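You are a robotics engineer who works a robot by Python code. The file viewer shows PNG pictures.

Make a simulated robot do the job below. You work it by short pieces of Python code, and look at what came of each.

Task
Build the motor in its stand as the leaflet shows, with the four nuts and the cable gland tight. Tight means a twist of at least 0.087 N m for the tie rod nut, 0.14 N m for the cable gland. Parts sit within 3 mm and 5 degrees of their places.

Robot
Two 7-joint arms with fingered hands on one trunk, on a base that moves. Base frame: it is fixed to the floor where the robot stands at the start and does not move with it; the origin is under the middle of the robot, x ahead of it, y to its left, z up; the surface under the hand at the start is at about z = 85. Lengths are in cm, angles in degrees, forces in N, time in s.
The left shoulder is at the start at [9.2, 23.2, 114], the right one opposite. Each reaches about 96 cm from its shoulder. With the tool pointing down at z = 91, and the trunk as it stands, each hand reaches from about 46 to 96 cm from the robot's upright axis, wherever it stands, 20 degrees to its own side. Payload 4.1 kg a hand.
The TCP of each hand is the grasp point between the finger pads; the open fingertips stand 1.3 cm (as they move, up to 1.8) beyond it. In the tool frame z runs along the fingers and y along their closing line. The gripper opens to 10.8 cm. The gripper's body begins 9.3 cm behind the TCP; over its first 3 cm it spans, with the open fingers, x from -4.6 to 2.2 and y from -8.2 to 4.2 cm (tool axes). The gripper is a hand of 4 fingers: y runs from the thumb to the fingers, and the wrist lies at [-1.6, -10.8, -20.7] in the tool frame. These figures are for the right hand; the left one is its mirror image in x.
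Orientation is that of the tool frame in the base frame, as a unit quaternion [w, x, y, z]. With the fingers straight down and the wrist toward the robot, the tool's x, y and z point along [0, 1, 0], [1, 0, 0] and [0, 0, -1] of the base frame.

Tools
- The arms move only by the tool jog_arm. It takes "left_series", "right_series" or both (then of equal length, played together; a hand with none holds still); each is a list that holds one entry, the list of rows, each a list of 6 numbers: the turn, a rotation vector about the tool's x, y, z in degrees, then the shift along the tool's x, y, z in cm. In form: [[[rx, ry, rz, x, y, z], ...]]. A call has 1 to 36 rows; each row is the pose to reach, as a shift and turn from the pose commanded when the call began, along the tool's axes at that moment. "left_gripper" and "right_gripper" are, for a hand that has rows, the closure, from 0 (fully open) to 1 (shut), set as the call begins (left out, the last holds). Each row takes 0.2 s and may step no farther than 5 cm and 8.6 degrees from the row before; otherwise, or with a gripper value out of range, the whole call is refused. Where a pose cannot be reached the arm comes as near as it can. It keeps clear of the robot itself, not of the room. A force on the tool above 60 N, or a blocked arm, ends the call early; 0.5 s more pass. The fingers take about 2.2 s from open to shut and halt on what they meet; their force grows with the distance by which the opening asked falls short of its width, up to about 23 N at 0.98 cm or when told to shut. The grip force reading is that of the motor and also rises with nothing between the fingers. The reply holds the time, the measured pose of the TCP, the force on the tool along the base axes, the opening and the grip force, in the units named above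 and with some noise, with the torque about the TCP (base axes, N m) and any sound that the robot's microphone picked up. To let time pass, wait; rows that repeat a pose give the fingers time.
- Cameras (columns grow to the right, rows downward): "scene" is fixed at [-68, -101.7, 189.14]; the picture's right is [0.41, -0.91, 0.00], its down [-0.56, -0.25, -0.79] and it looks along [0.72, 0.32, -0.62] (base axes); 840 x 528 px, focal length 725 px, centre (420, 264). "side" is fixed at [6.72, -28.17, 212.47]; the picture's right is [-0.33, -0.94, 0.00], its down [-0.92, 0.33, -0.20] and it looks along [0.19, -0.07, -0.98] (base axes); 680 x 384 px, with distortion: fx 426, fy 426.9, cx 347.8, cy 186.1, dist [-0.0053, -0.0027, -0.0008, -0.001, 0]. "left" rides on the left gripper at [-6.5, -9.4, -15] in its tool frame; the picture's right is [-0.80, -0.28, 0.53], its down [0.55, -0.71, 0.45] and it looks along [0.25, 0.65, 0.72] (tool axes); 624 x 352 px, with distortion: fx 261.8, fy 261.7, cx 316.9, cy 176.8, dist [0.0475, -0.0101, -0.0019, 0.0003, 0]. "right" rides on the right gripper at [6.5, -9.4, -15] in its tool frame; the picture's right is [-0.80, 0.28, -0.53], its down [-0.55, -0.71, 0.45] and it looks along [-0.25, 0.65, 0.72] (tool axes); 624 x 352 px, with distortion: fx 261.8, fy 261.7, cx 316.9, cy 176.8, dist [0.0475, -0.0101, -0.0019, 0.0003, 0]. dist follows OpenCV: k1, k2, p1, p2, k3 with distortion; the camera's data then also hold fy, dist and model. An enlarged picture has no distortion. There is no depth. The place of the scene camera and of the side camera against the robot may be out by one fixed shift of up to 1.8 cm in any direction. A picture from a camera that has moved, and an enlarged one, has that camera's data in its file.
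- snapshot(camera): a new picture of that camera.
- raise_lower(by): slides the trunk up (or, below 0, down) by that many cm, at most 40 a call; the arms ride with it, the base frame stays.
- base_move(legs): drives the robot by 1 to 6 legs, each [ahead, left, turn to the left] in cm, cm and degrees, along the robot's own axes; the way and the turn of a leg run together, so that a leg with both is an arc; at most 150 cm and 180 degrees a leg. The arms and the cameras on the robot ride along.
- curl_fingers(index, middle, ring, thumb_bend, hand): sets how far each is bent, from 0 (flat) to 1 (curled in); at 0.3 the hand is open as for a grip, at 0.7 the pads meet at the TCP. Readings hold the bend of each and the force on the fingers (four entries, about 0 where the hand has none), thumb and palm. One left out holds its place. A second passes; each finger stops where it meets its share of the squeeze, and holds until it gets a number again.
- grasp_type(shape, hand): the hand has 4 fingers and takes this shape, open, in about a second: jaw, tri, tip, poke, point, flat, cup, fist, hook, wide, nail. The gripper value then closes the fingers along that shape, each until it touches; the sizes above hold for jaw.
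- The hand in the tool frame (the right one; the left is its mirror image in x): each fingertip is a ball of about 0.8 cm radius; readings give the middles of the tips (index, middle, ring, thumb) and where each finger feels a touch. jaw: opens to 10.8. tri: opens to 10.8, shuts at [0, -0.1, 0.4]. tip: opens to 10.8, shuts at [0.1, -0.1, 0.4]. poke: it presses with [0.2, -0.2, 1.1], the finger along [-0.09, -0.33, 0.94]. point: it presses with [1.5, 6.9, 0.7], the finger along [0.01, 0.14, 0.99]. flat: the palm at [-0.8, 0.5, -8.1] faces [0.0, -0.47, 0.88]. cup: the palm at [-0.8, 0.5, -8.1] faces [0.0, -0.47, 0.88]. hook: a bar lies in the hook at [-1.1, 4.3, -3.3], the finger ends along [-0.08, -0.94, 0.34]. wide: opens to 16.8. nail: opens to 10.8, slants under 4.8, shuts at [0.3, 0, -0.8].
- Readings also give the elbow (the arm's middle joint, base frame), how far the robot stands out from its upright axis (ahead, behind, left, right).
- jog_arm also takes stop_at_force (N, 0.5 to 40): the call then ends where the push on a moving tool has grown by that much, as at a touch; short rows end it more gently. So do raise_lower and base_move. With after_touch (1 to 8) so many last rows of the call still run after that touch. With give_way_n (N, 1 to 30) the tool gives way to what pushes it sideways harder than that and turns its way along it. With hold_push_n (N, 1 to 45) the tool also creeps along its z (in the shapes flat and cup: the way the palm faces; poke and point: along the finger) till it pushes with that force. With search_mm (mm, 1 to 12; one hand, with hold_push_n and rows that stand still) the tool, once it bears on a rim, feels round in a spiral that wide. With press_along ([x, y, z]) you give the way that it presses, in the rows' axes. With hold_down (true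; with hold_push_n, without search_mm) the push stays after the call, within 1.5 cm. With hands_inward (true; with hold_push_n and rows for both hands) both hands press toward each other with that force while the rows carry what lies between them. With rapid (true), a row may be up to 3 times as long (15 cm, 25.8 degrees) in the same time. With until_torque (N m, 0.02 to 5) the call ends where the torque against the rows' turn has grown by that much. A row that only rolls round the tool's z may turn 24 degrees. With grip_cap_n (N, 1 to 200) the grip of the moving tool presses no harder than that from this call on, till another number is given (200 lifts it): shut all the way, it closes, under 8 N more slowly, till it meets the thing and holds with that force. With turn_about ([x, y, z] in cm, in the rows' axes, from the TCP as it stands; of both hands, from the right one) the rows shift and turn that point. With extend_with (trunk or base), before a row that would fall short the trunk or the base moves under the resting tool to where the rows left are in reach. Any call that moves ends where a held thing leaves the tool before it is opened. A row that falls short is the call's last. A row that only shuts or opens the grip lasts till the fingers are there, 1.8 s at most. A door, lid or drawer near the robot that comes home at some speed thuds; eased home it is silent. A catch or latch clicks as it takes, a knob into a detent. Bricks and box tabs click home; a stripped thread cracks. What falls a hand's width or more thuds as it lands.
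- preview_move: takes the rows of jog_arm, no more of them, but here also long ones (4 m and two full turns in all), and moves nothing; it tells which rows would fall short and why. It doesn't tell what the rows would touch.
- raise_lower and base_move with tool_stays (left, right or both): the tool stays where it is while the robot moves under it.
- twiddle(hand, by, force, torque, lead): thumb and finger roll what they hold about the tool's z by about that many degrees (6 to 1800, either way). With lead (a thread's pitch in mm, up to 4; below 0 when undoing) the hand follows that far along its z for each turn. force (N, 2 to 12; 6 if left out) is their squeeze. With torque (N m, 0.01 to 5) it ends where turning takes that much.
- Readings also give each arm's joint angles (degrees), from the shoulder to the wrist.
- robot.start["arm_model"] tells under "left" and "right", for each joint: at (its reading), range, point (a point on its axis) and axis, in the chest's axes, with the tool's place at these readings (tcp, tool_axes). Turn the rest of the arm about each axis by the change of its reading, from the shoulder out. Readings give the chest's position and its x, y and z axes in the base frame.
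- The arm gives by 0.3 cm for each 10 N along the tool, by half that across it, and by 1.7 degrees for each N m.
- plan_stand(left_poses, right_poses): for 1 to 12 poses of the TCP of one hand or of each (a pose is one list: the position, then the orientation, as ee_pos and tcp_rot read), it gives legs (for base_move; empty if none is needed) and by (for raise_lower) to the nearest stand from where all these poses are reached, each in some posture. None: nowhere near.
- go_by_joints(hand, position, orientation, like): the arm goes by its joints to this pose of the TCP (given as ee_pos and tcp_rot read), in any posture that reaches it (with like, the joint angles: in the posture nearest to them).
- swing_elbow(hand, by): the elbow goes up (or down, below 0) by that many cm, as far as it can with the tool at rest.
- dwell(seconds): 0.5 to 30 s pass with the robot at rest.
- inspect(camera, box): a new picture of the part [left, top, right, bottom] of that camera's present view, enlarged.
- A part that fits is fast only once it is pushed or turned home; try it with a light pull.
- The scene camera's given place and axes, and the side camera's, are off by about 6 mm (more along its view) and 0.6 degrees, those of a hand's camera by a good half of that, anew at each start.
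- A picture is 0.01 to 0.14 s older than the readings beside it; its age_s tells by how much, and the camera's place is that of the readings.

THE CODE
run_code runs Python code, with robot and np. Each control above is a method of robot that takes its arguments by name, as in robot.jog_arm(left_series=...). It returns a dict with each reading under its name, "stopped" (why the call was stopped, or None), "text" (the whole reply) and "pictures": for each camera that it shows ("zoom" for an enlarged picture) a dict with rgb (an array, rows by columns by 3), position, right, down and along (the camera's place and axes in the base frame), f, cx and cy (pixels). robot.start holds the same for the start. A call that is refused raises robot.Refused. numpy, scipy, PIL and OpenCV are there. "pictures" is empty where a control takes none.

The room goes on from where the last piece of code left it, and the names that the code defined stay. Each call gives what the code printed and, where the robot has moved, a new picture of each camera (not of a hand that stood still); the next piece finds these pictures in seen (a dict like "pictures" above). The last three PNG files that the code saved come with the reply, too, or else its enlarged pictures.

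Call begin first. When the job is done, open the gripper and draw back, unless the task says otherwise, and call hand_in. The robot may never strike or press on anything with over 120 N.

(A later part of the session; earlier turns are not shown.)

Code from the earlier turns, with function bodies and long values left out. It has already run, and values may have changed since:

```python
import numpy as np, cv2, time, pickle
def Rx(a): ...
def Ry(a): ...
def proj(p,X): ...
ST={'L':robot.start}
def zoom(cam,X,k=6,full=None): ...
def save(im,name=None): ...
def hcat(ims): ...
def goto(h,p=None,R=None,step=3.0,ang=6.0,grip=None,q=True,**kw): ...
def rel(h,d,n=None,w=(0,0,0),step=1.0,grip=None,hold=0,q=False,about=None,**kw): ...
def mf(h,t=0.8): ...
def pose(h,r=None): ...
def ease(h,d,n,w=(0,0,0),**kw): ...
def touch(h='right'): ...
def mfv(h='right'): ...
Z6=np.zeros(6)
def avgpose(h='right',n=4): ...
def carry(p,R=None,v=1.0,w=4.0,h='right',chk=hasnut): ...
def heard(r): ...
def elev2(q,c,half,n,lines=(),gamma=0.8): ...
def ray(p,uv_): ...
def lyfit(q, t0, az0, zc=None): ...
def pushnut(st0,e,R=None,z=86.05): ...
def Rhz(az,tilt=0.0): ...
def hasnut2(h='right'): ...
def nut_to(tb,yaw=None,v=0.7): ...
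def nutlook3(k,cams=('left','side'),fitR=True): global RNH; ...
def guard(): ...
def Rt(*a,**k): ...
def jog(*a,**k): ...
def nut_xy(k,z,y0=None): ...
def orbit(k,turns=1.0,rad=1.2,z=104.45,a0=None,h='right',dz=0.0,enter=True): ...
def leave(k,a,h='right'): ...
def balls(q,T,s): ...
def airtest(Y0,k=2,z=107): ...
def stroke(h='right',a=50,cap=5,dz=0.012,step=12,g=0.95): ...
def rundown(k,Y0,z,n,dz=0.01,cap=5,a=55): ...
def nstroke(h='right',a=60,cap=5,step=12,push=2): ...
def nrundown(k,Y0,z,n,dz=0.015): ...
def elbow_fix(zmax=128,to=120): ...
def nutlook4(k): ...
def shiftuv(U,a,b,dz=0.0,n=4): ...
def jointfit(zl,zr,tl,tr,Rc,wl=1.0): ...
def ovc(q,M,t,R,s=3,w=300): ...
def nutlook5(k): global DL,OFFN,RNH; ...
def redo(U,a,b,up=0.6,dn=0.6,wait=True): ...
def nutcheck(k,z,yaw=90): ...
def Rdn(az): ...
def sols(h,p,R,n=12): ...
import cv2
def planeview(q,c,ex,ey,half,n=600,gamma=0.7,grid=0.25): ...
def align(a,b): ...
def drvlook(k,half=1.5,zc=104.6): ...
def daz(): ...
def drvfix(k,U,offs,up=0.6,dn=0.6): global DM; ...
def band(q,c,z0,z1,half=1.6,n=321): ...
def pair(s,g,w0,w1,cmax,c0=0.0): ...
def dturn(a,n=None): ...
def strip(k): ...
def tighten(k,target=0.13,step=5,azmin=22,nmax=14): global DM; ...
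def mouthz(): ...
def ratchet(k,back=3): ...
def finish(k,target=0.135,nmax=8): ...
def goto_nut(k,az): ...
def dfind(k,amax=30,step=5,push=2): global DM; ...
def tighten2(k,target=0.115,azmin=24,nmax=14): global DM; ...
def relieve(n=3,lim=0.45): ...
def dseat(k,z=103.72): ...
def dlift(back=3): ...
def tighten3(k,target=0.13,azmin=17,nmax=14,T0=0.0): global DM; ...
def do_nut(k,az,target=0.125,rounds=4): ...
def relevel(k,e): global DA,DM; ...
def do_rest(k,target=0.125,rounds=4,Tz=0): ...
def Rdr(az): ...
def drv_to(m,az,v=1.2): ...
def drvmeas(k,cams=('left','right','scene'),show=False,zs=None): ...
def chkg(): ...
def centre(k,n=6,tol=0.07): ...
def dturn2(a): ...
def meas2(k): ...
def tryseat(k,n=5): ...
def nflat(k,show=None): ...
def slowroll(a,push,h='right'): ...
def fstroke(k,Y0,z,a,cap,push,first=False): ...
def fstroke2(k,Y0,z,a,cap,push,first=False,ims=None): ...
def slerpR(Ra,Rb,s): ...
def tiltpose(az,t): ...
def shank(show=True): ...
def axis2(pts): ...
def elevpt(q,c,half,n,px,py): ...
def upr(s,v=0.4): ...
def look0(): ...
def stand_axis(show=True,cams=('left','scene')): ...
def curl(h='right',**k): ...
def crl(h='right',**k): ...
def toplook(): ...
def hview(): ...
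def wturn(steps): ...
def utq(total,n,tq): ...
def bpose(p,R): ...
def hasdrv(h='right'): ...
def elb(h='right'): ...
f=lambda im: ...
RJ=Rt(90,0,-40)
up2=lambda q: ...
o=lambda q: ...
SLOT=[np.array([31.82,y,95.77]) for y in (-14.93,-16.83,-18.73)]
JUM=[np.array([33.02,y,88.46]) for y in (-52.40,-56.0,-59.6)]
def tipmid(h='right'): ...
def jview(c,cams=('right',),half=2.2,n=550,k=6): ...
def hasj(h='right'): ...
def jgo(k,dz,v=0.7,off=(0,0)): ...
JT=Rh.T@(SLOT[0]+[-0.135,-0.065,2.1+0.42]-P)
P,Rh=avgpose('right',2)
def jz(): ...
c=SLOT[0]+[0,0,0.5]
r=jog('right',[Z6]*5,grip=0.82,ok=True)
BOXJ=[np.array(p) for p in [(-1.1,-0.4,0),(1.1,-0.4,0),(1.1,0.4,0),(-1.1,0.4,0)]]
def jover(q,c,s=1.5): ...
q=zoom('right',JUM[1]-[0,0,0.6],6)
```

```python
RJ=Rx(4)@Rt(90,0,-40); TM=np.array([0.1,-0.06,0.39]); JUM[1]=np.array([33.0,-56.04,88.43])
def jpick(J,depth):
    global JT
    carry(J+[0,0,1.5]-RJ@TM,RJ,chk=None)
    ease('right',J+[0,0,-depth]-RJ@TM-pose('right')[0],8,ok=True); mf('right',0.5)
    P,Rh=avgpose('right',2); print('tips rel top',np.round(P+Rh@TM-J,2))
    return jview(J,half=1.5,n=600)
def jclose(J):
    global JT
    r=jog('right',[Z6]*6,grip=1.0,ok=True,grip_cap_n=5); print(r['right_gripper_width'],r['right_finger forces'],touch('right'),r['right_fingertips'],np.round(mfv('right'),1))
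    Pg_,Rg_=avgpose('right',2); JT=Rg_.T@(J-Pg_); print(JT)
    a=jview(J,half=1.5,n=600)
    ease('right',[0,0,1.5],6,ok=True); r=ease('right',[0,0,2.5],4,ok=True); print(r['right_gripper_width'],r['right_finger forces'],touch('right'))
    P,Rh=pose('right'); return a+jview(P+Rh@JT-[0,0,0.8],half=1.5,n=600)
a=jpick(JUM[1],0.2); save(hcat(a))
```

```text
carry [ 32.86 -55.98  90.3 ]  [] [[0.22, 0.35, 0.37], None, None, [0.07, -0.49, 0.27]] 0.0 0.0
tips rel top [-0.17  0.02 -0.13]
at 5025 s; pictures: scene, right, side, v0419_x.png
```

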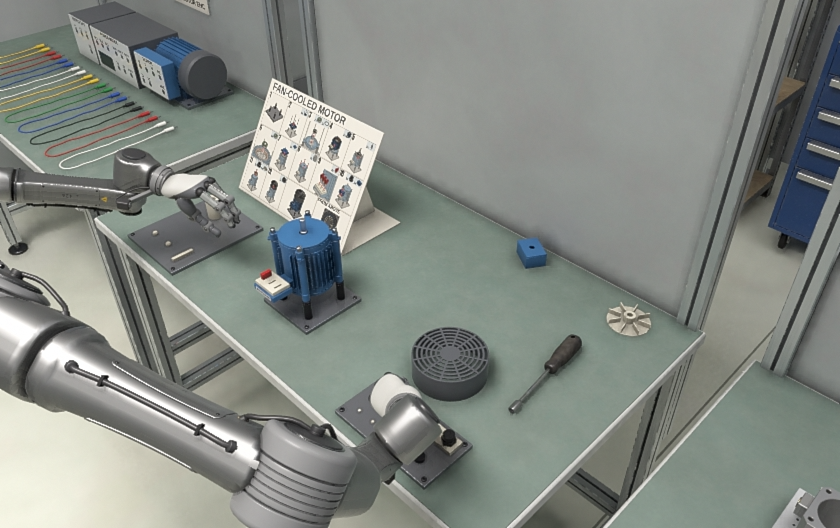

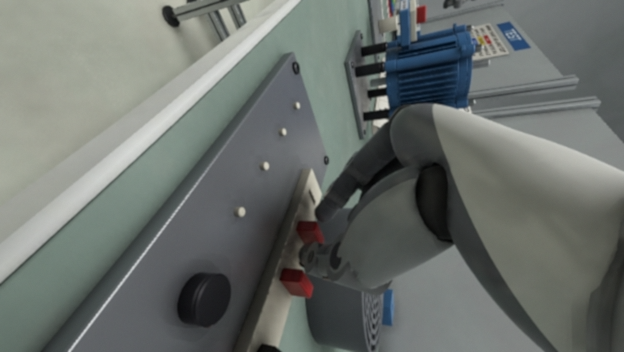

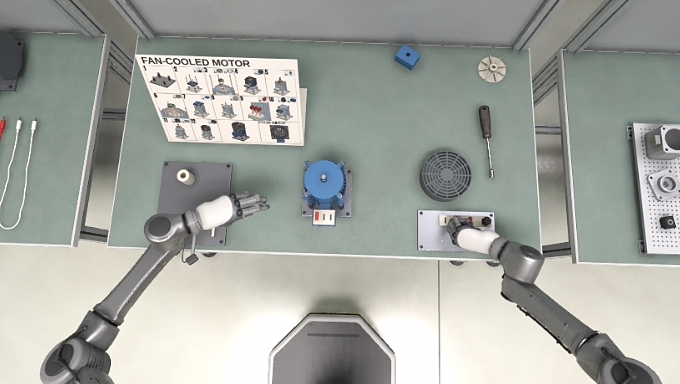

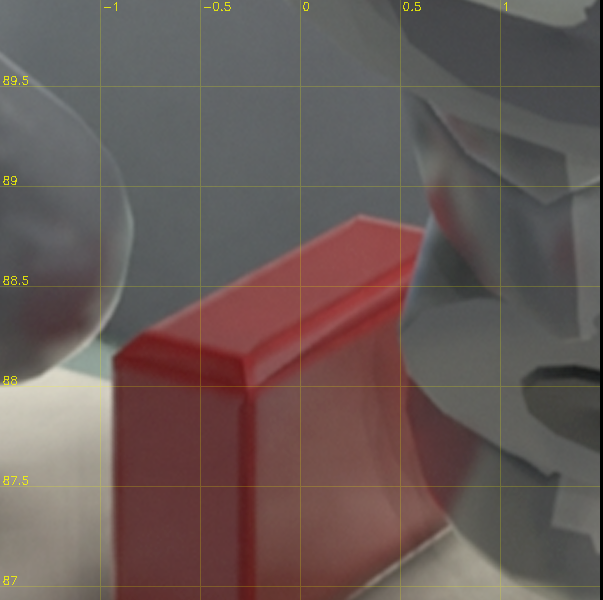

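```python
ease('right',[0.08,0,-0.14],3,ok=True); mf('right',0.5); P,Rh=avgpose('right',2); print(np.round(P+Rh@TM-JUM[1],2))
save(hcat(jclose(JUM[1])))
```

```text
[-0.07  0.09 -0.36]
0.51 [4.4, 0.1, 0.0, 0.0, 4.5, 0.1] [[0.12, 0.39, 0.37], None, None, [0.01, -0.41, 0.43]] [[0.05, 1.06, 0.4], [-0.92, -0.35, -6.15], [-2.74, -0.68, -6.93], [0.08, -1.07, 0.34]] [-0.1 -0.   0.1]
[-0.184 -0.127  0.155]
0.51 [4.3, 0.0, 0.0, 0.0, 4.4, 0.1] [[0.06, 0.37, 0.41], None, None, [0.07, -0.44, 0.36]]
at 5033 s; pictures: scene, right, side, v0420_x.png
```

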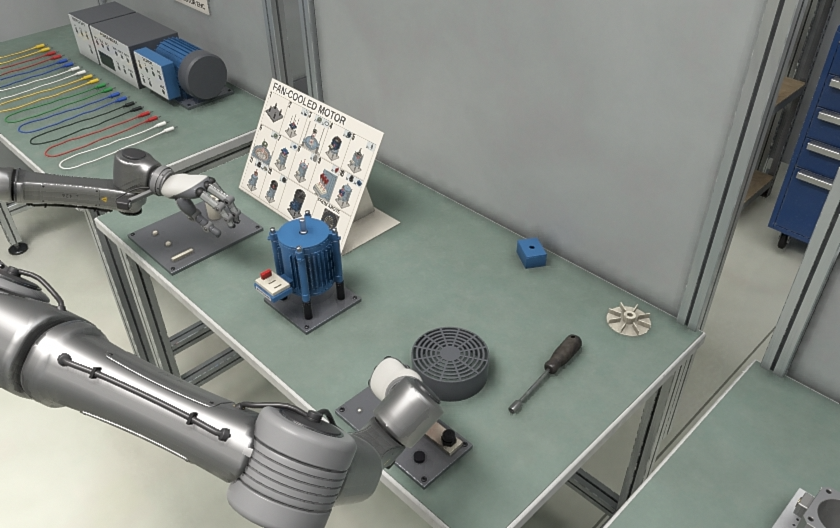

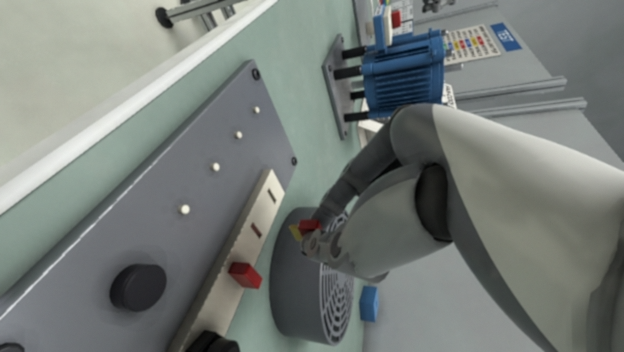

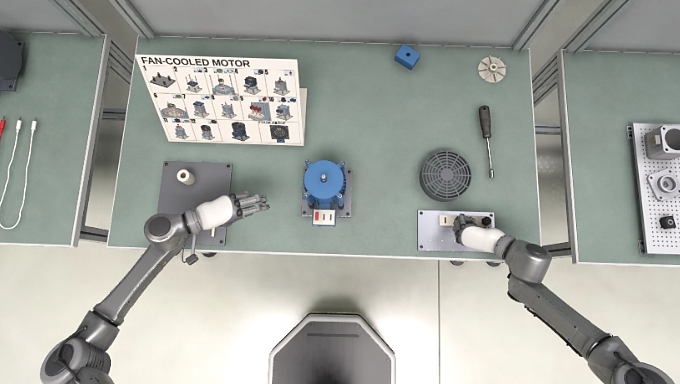

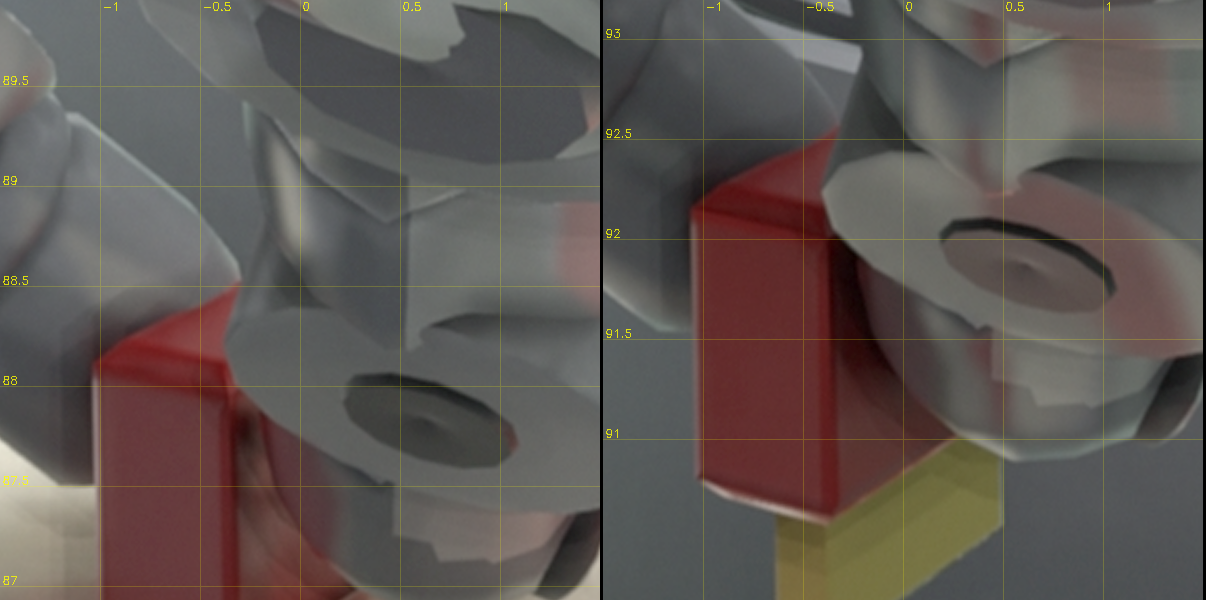

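```python
carry([29,-38,102],RJ,v=2,chk=hasj); carry([29.5,-19,102],RJ,v=2,chk=hasj)
jgo(2,1.0); jgo(2,0.25,v=0.3); mf('right',0.5)
def jlook(k):
    P,Rh=avgpose('right',2); print(np.round(P+Rh@JT-SLOT[k]-[0,0,1.3],3))
    c=SLOT[k]+[0,0,0.5]; o=[elev2(zoom(cam,c,6),c,1.5,600) for cam in ('right','left')]; save(hcat([x[0] for x in o])); U=np.array([x[1][:2] for x in o]); print(U); return U
UJ=jlook(2)
```

```text
carry [ 29.15 -37.98 101.81]  [] [[0.11, 0.38, 0.45], None, None, [0.11, -0.41, 0.46]] 4.5 4.3
carry [ 29.45 -19.02 101.87]  [] [[0.13, 0.32, 0.38], None, None, [0.09, -0.47, 0.4]] 4.5 4.3
carry [ 31.53 -18.4   99.  ]  [] [[0.13, 0.43, 0.41], None, None, [0.14, -0.38, 0.32]] 4.3 4.5
carry [ 31.63 -18.67  98.15]  [] [[0.09, 0.35, 0.45], None, None, [0.11, -0.43, 0.36]] 4.4 4.3
[ 0.05  -0.071  1.069]
[[ 0.546 -0.838]
 [-0.94  -0.342]]
at 5046 s; pictures: scene, right, side, v0421_x.png
```

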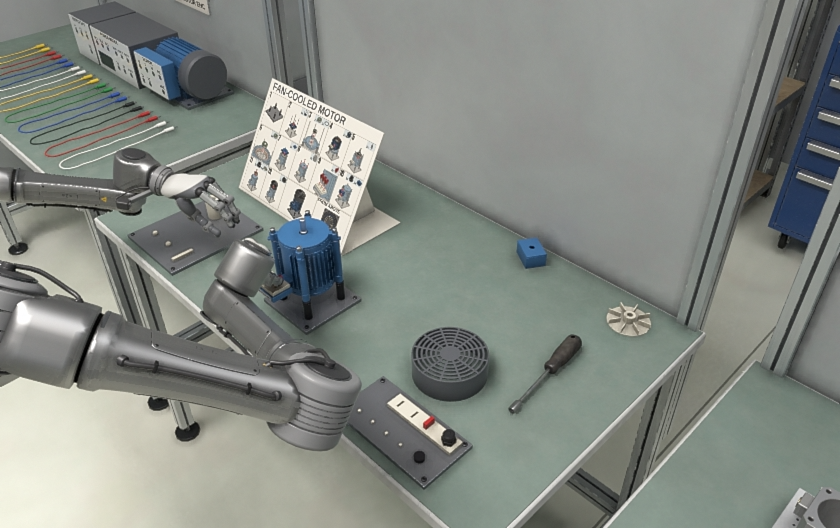

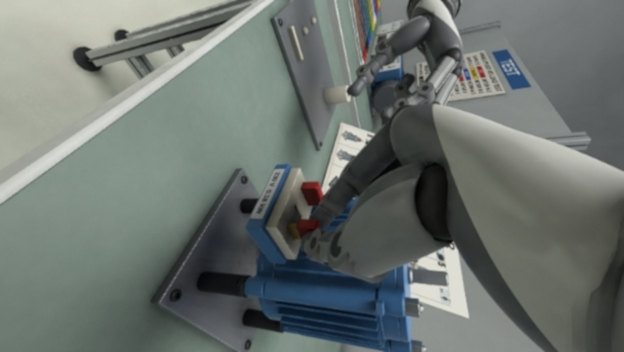

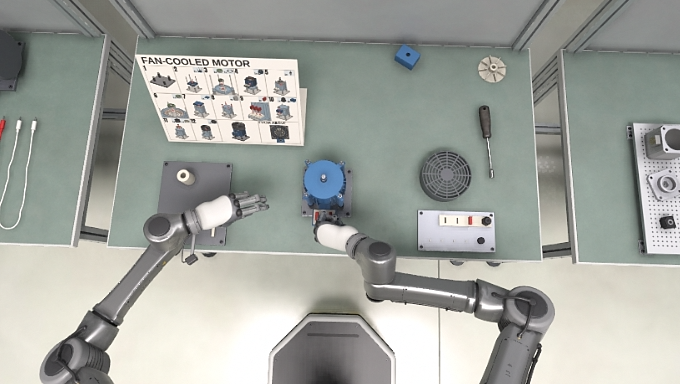

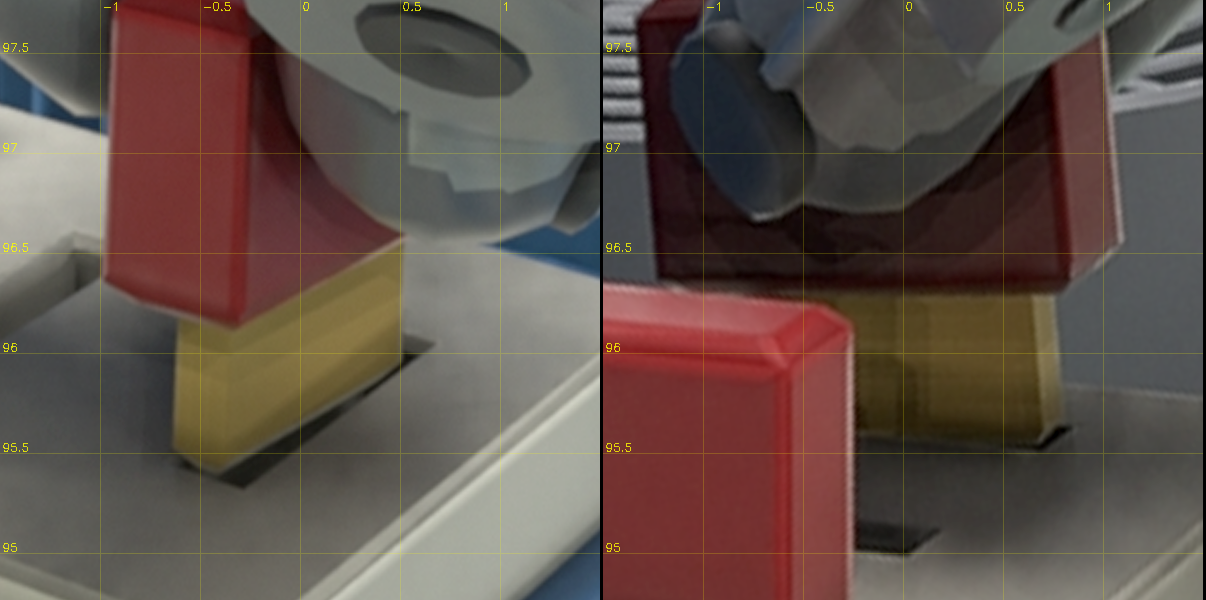

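```python
P,Rh=avgpose('right',2); JB=Rh.T@(SLOT[2]+[-0.093,0.023,0.0]-P)   # blade tip in the tool
RJ2=Ry(-3.5)@RJ
def bgo(k,dz,v=0.3,R=None): R=RJ2 if R is None else R; carry(SLOT[k]+[0,0,dz]-R@JB,R,v=v,chk=hasj)
def blook(k):
    P,Rh=avgpose('right',2); print('blade rel slot',np.round(P+Rh@JB-SLOT[k],3))
    c=SLOT[k]+[0,0,0.5]; o=[elev2(zoom(cam,c,6),c,1.5,600) for cam in ('right','left')]; save(hcat([x[0] for x in o]))
ease('right',[0,0,0.5],3,ok=True); bgo(2,0.9); bgo(2,0.25); mf('right',0.5); blook(2)
```

```text
carry [ 31.76 -18.69  99.25]  [] [[0.08, 0.36, 0.43], None, None, [0.08, -0.41, 0.43]] 4.5 4.4
carry [ 31.49 -18.84  98.27]  [] [[0.18, 0.39, 0.37], None, None, [0.1, -0.46, 0.4]] 4.4 4.5
blade rel slot [-0.1   -0.143  0.144]
at 5052 s; pictures: scene, right, side, v0422_x.png
```

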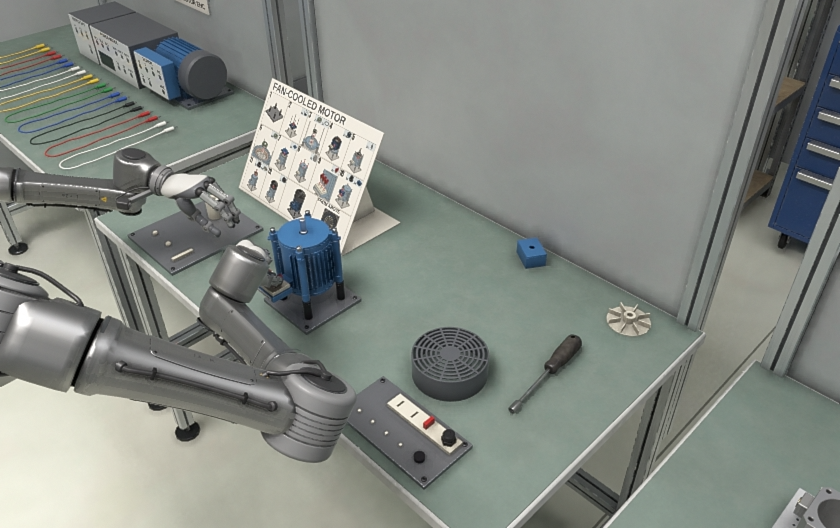

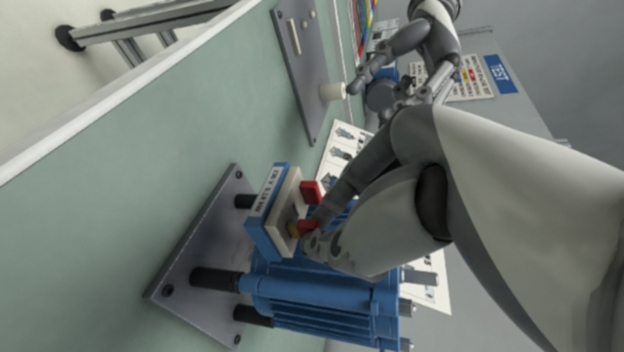

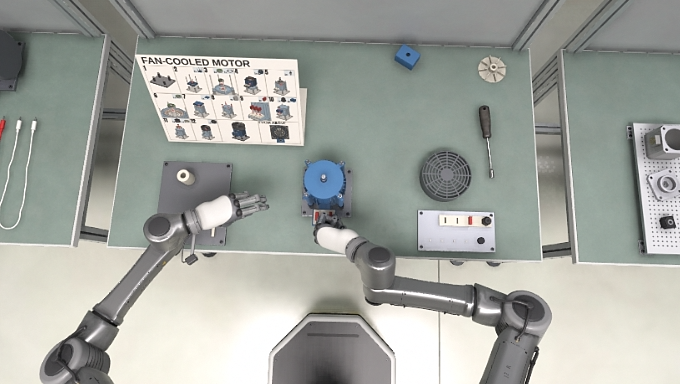

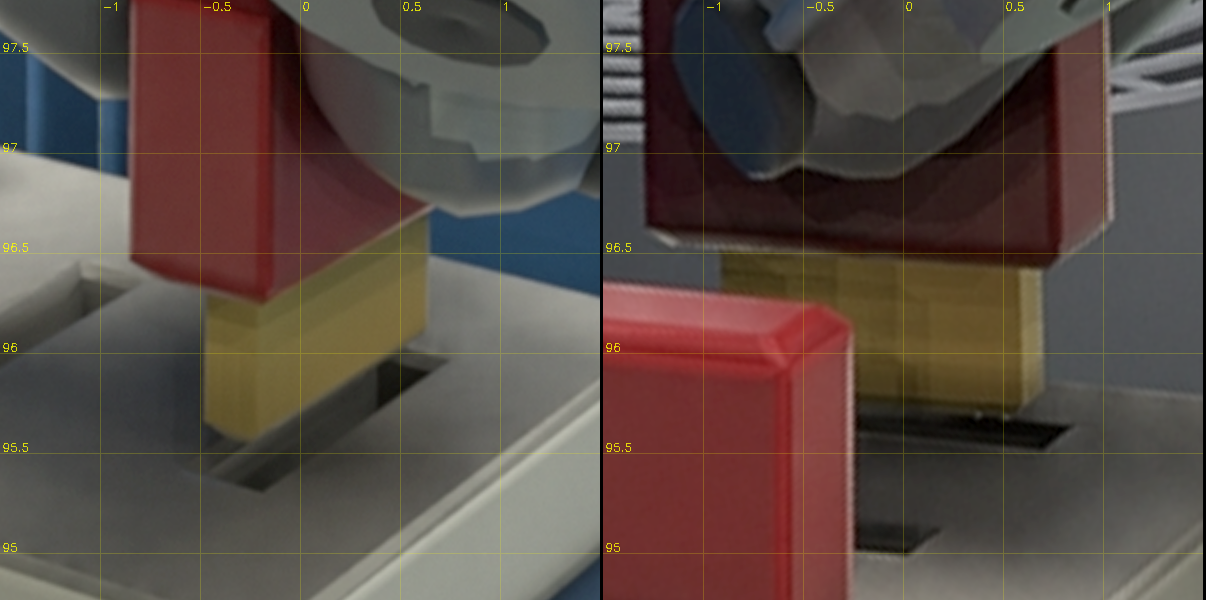

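```python
r=ease('right',[0,0,-0.45],6,ok=True,stop_at_force=2.5); mf('right',0.5); print(r['stopped'],mfv('right'),heard(r))
c=SLOT[2]+[0,0,0.5]; a=jview(c,('right','left'),half=1.5,n=450)
r=jog('right',[Z6]*5,grip=0.86,ok=True); print(r['right_gripper_width'],heard(r))
save(hcat(a+jview(c,('right','left'),half=1.5,n=450)))
```

```text
stopped in row 5 (right hand): the force on the tool changed by as much as was asked; the commanded pose now lies on the row's line, as far along as the tool got [ 0.282 -0.01  -0.1  ] []
1.3 []
at 5056 s; pictures: scene, right, side, v0423_x.png
```

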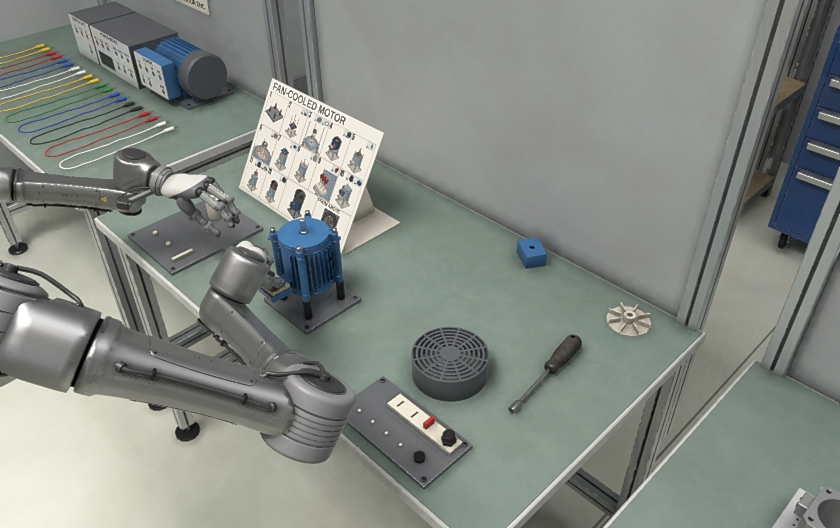

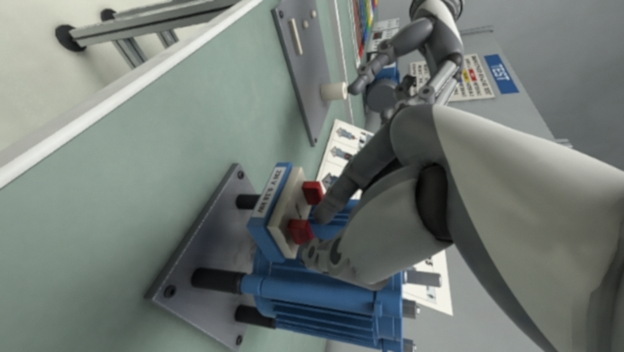

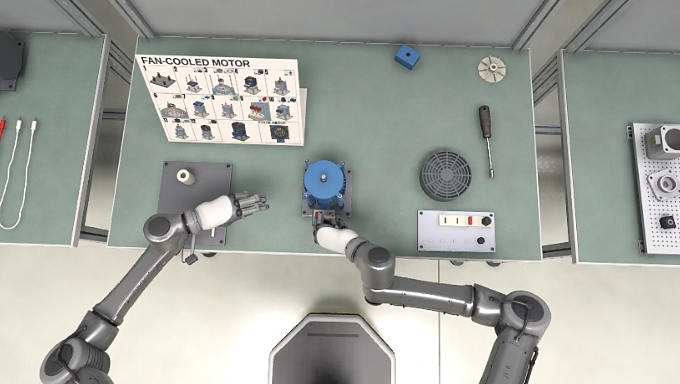

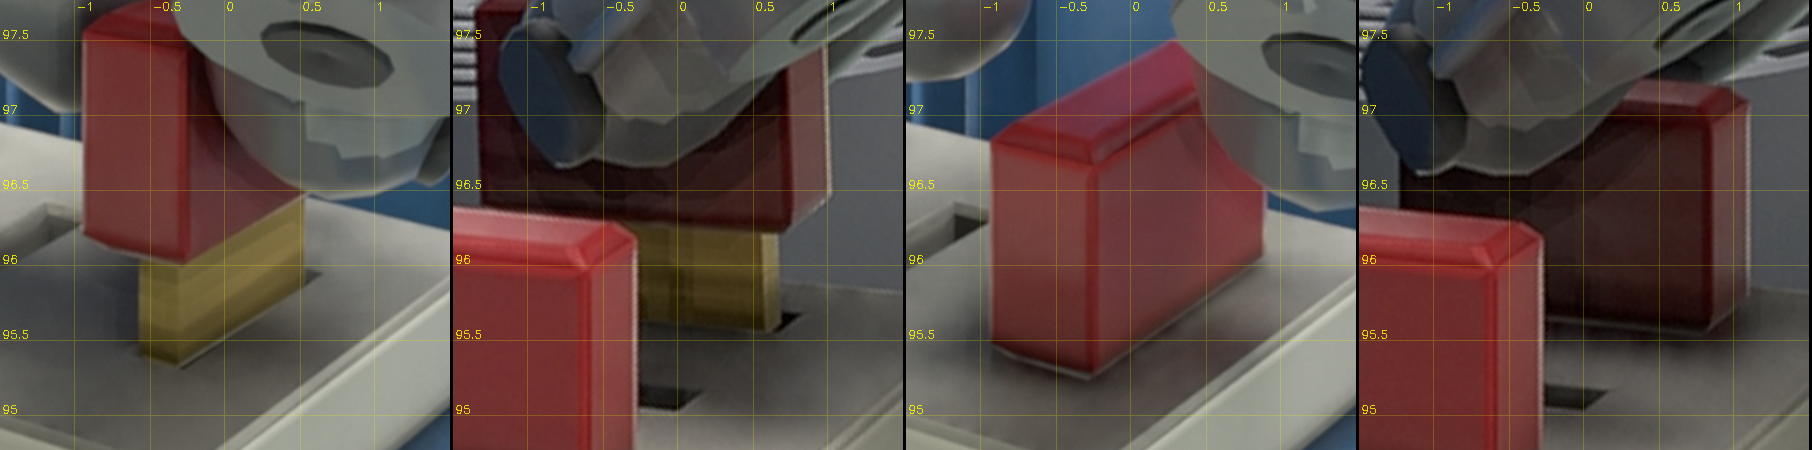

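```python
def jpress(k,F=5):
    top=SLOT[k]+[0,0,1.3]
    P,Rh=pose('right'); carry(np.r_[P[:2],max(P[2],top[2]+2.2)],v=0.8,chk=None)
    r=jog('right',[Z6]*5,grip=1.0,ok=True,grip_cap_n=8)
    carry(top+[0,0,1.3]-RJ@TM,RJ,v=0.8,chk=None)
    r=rel('right',[0,0,-1.2],n=8,ok=True,stop_at_force=F,q=True); mf('right',0.5); P,Rh=pose('right')
    print('press',np.round(P+Rh@TM-top,2),np.round(mfv('right'),1),heard(r),heard(ST['L']),r['stopped'])
    rel('right',[0,0,2],n=3,ok=True,q=True)
jpress(2)
```

```text
carry [ 31.39 -18.7   99.25]  [] [[0.12, 0.36, 0.34], None, None, [0.08, -0.38, 0.34]] 0.0 0.0
carry [ 31.88 -18.64  98.81]  [] [[0.12, 0.36, 0.34], None, None, [0.08, -0.38, 0.34]] 0.0 0.0
R p [ 31.85 -18.65  98.32] ypr [ 90.2   3.8 -40. ] F [ 0.4 -0.   3.1] T [-0.02  0.02 -0.03] w 0.0 g 5.5 stop: stopped in row 8 (right hand): the force on the tool changed by as much as was asked; the commanded pose now lies on the row's line, as far along as the tool got
    heard: snap | stopped in row 8 (right hand): the force on the tool changed by as much as was asked; the commanded pose now lies on the row's line, as far along as the tool got
press [0.2  0.04 0.85] [ 0.4 -0.7  2.2] ['heard: snap'] [] stopped in row 8 (right hand): the force on the tool changed by as much as was asked; the commanded pose now lies on the row's line, as far along as the tool got
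at 5064 s; pictures: scene, right, side
```

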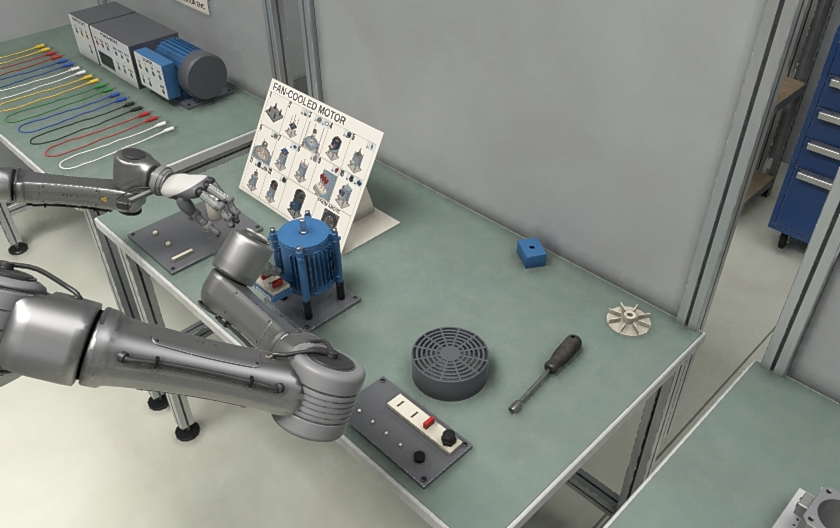

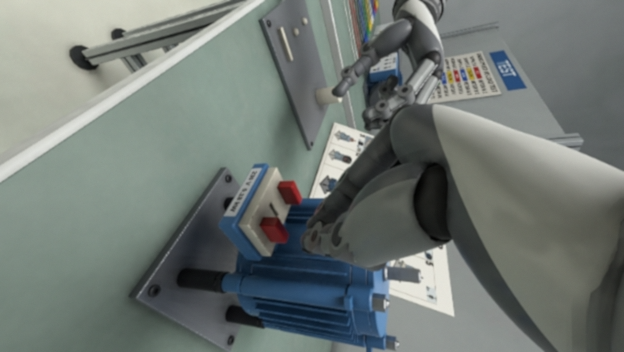

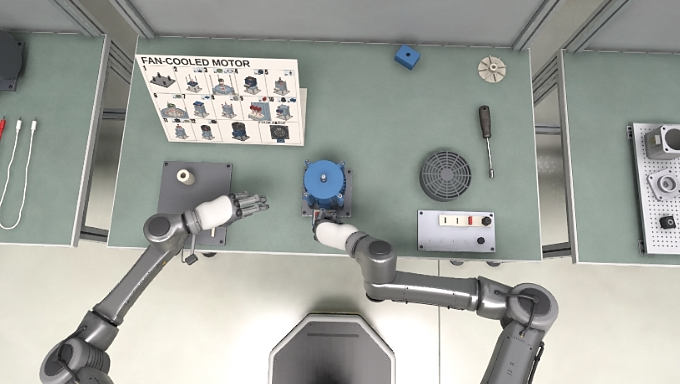

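```python
rel('right',[-2,0,2],n=3,ok=True,q=True)
goto('right',[29,-32,103],RJ,grip=0.82); JUM[2]=np.array([32.98,-59.64,88.43]); goto('right',JUM[2]+[-1,0,5],RJ); mf('right',0.5)
q=zoom('right',JUM[2]-[0,0,0.6],6); im=jover(q,JUM[2]); print(ST['L']['right_gripper_width'])
qG=zoom('right',np.array([33,-64.5,88]),3)
a=jpick(JUM[2],0.22); save(hcat([cv2.resize(im,(1070,600))]+a))
```

```text
2.07
carry [ 32.71 -59.65  90.35]  [] [[0.12, 0.36, 0.34], None, None, [0.08, -0.38, 0.34]] 0.0 0.0
tips rel top [ 0.05  0.03 -0.24]
at 5077 s; pictures: scene, right, side, v0424_x.png
```

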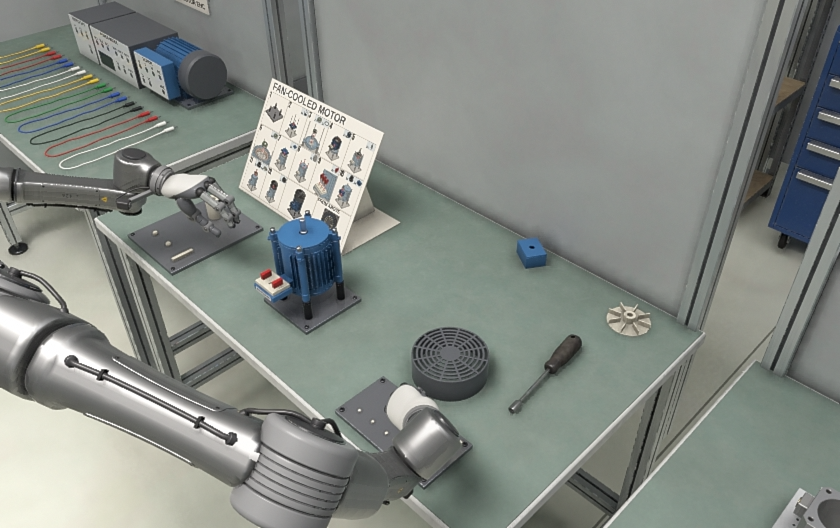

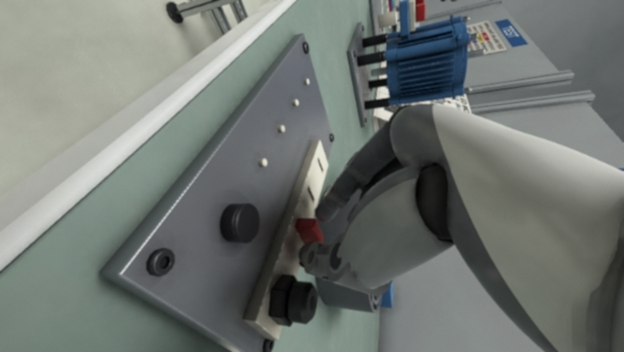

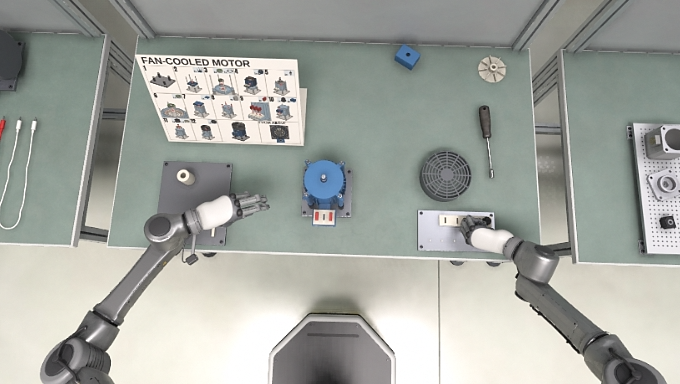

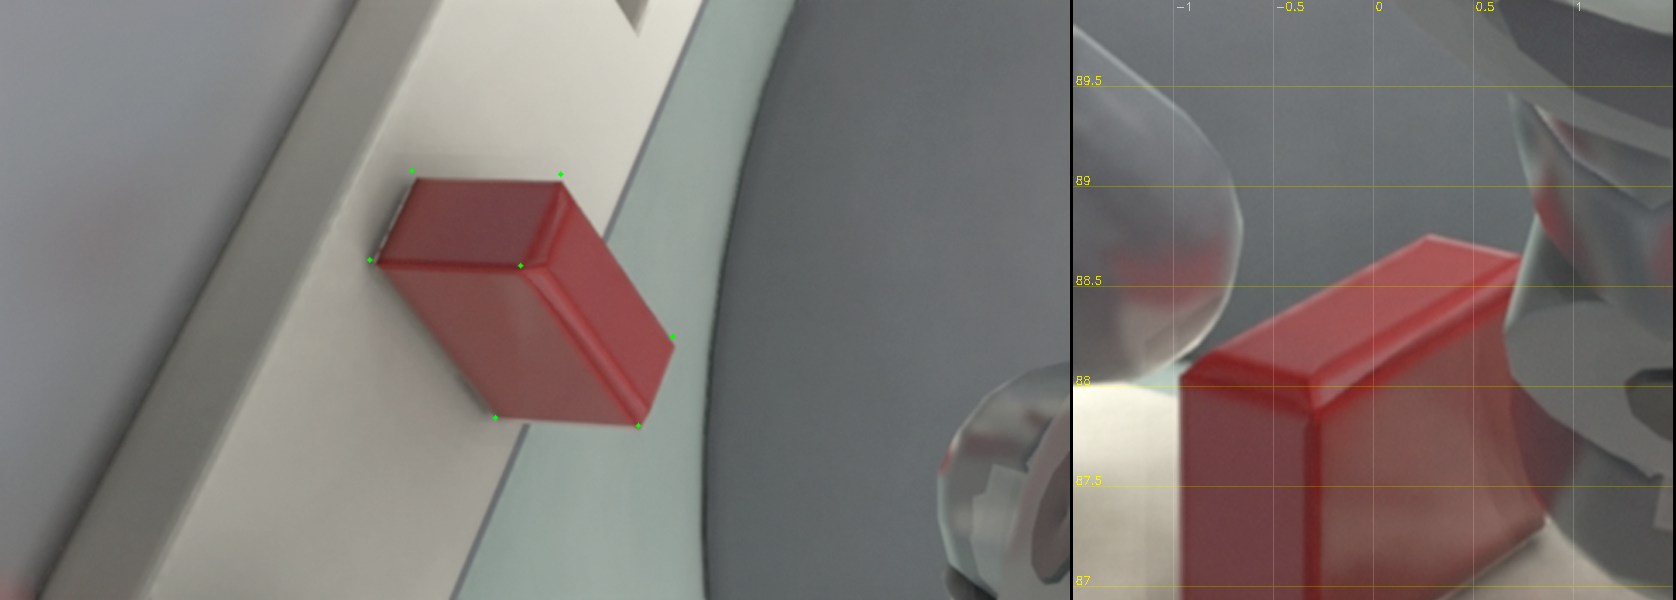

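```python
RJ=Rx(1)@Rt(90,0,-40); P,Rh=avgpose('right',2); c0=P+Rh@TM
ease('right',[0,0,0.6],3,ok=True); carry(c0+[-0.1,0,0.7]-RJ@TM,RJ,v=0.4,chk=None); ease('right',c0+[-0.1,0,-0.25]-RJ@TM-pose('right')[0],6,ok=True); mf('right',0.5)
P,Rh=avgpose('right',2); print(np.round(P+Rh@TM-JUM[2],2))
save(hcat(jclose(JUM[2])))
```

```text
carry [ 32.69 -59.55  89.16]  [] [[0.12, 0.36, 0.34], None, None, [0.08, -0.38, 0.34]] 0.0 0.0
[-0.09 -0.05 -0.47]
0.7 [4.1, 0.1, 0.0, 0.0, 3.9, 0.0] [[0.08, 0.34, 0.39], None, None, [0.09, -0.4, 0.32]] [[0.04, 0.92, 0.38], [-0.9, -0.32, -6.07], [-2.73, -0.65, -6.85], [0.09, -1.13, 0.27]] [ 0.1  0.2 -0.1]
[-0.277 -0.012  0.088]
0.69 [3.9, 0.0, 0.0, 0.1, 4.0, 0.1] [[0.09, 0.43, 0.36], None, None, [0.05, -0.45, 0.26]]
at 5089 s; pictures: scene, right, side, v0425_x.png
```

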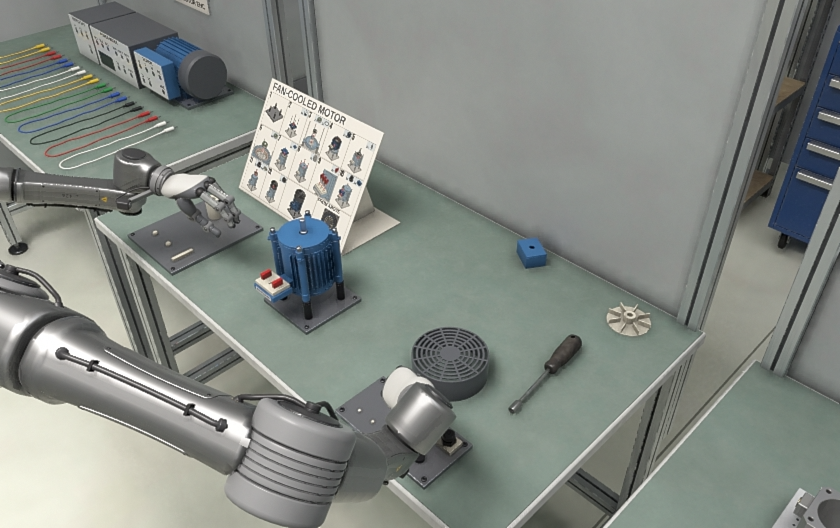

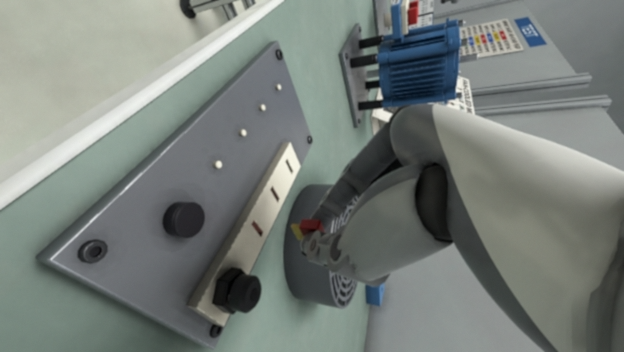

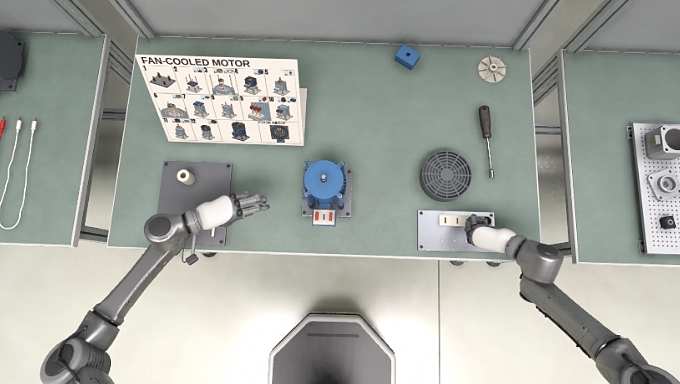

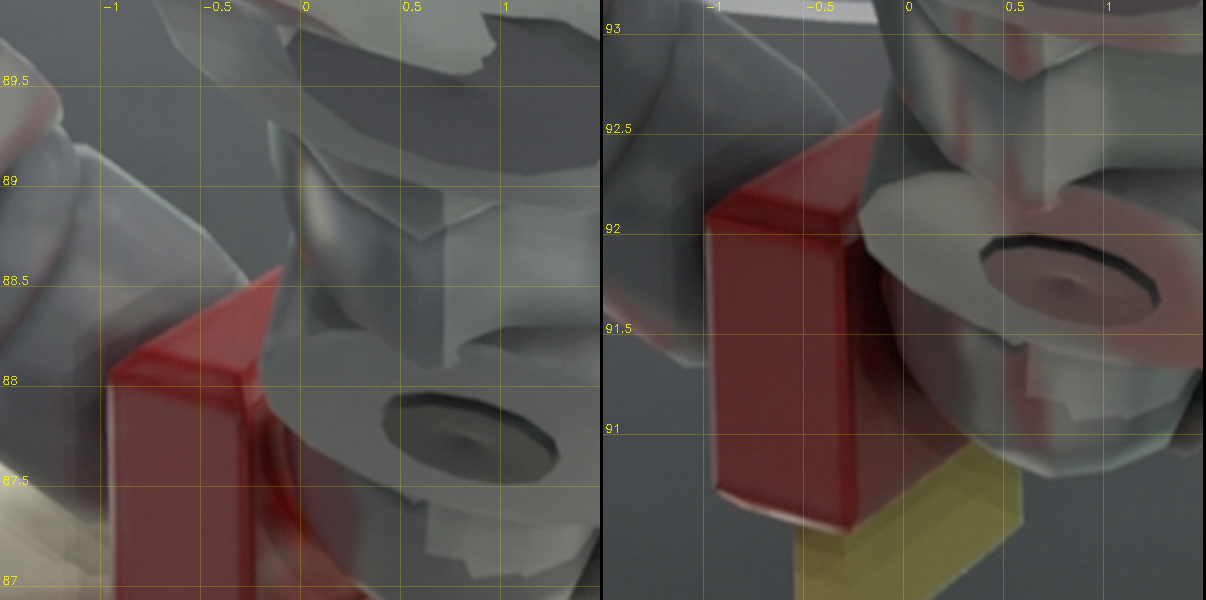

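```python
JB=JT+RJ.T@np.array([0,0,-2.25]); RJ2=RJ
carry([29,-38,103],RJ,v=2,chk=hasj); carry([29.5,-17,103],RJ,v=2,chk=hasj)
bgo(1,1.8,v=0.7); bgo(1,0.5); mf('right',0.5); print(mfv('right')); blook(1)
```

```text
carry [ 29.08 -38.12 103.02]  [] [[0.07, 0.3, 0.39], None, None, [0.1, -0.47, 0.32]] 3.7 3.7
carry [ 29.52 -16.98 102.91]  [] [[0.11, 0.33, 0.41], None, None, [0.09, -0.53, 0.2]] 4.2 4.3
carry [ 31.53 -16.74  99.76]  [] [[0.17, 0.25, 0.44], None, None, [0.09, -0.58, 0.38]] 4.2 4.2
carry [ 31.59 -16.8   98.24]  [] [[0.08, 0.28, 0.42], None, None, [0.11, -0.47, 0.26]] 4.2 4.2
[-0.116 -0.227 -0.19 ]
blade rel slot [0.05  0.009 0.372]
at 5103 s; pictures: scene, right, side, v0426_x.png
```

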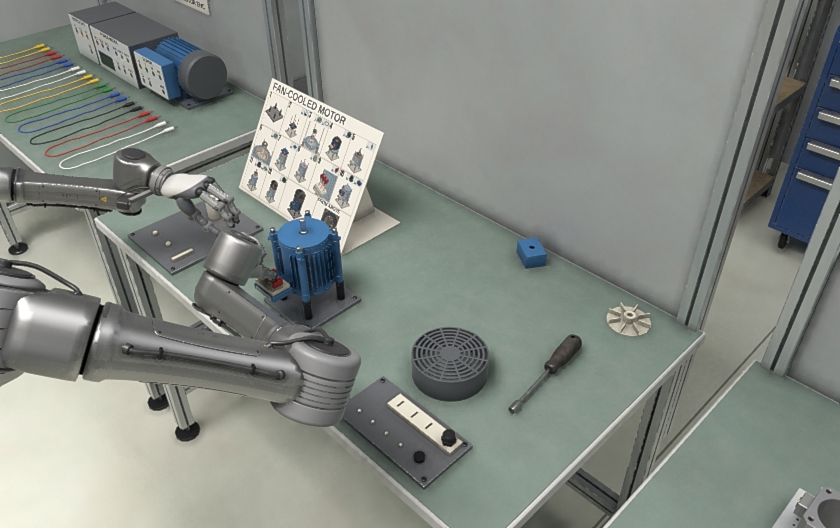

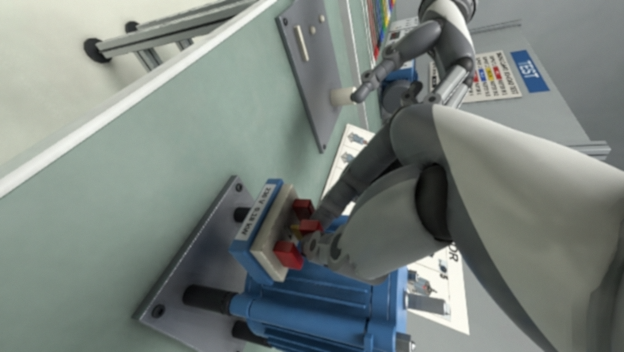

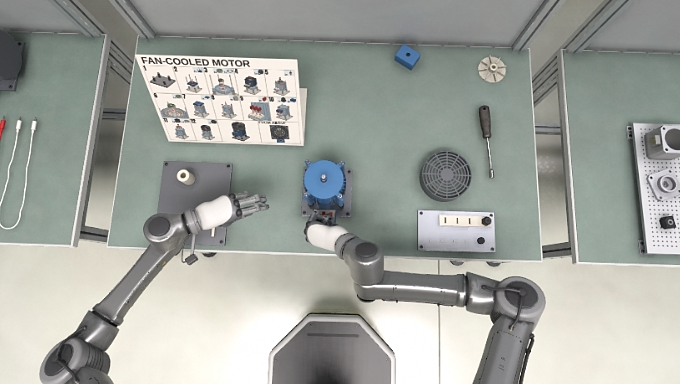

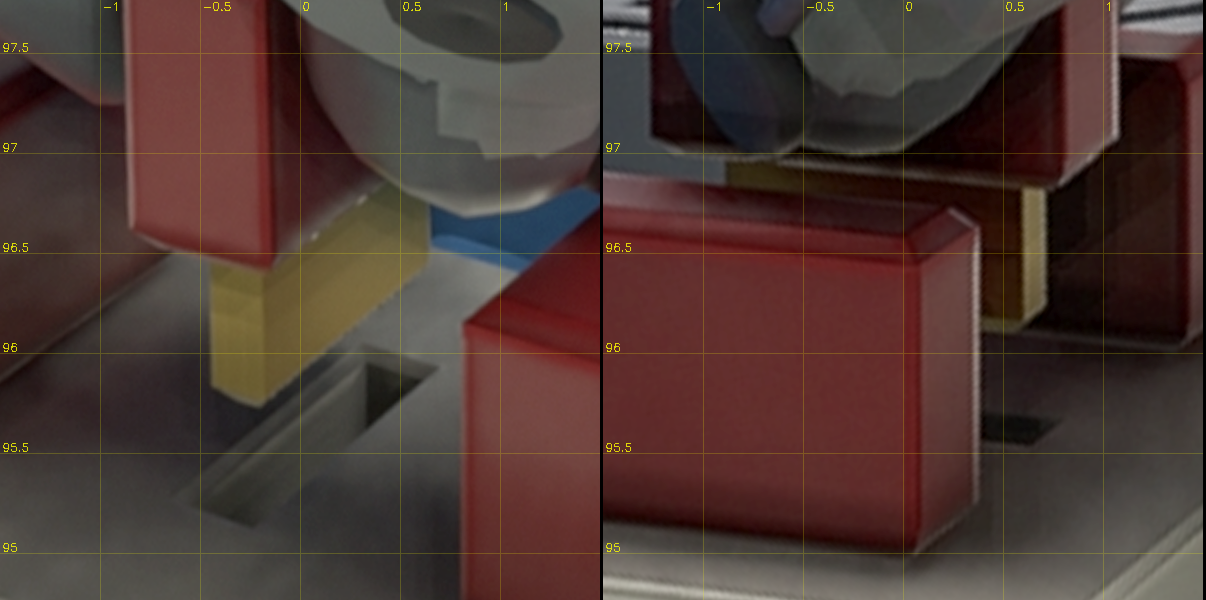

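```python
P,Rh=avgpose('right',3); JB=Rh.T@(SLOT[1]+[-0.03,-0.088,0.55]-P)
bgo(1,1.0); bgo(1,0.2); mf('right',0.5); print(mfv('right')); blook(1)
```

```text
carry [ 31.53 -16.71  98.74]  [] [[0.09, 0.32, 0.41], None, None, [0.15, -0.38, 0.28]] 4.3 4.2
carry [ 31.65 -16.56  98.2 ]  [] [[0.26, 0.71, 0.62], None, None, [0.05, -0.48, 0.47]] 6.9 5.3
[ 0.229 -0.512  2.6  ]
blade rel slot [0.022 0.166 0.453]
at 5109 s; pictures: scene, side, v0427_x.png
```

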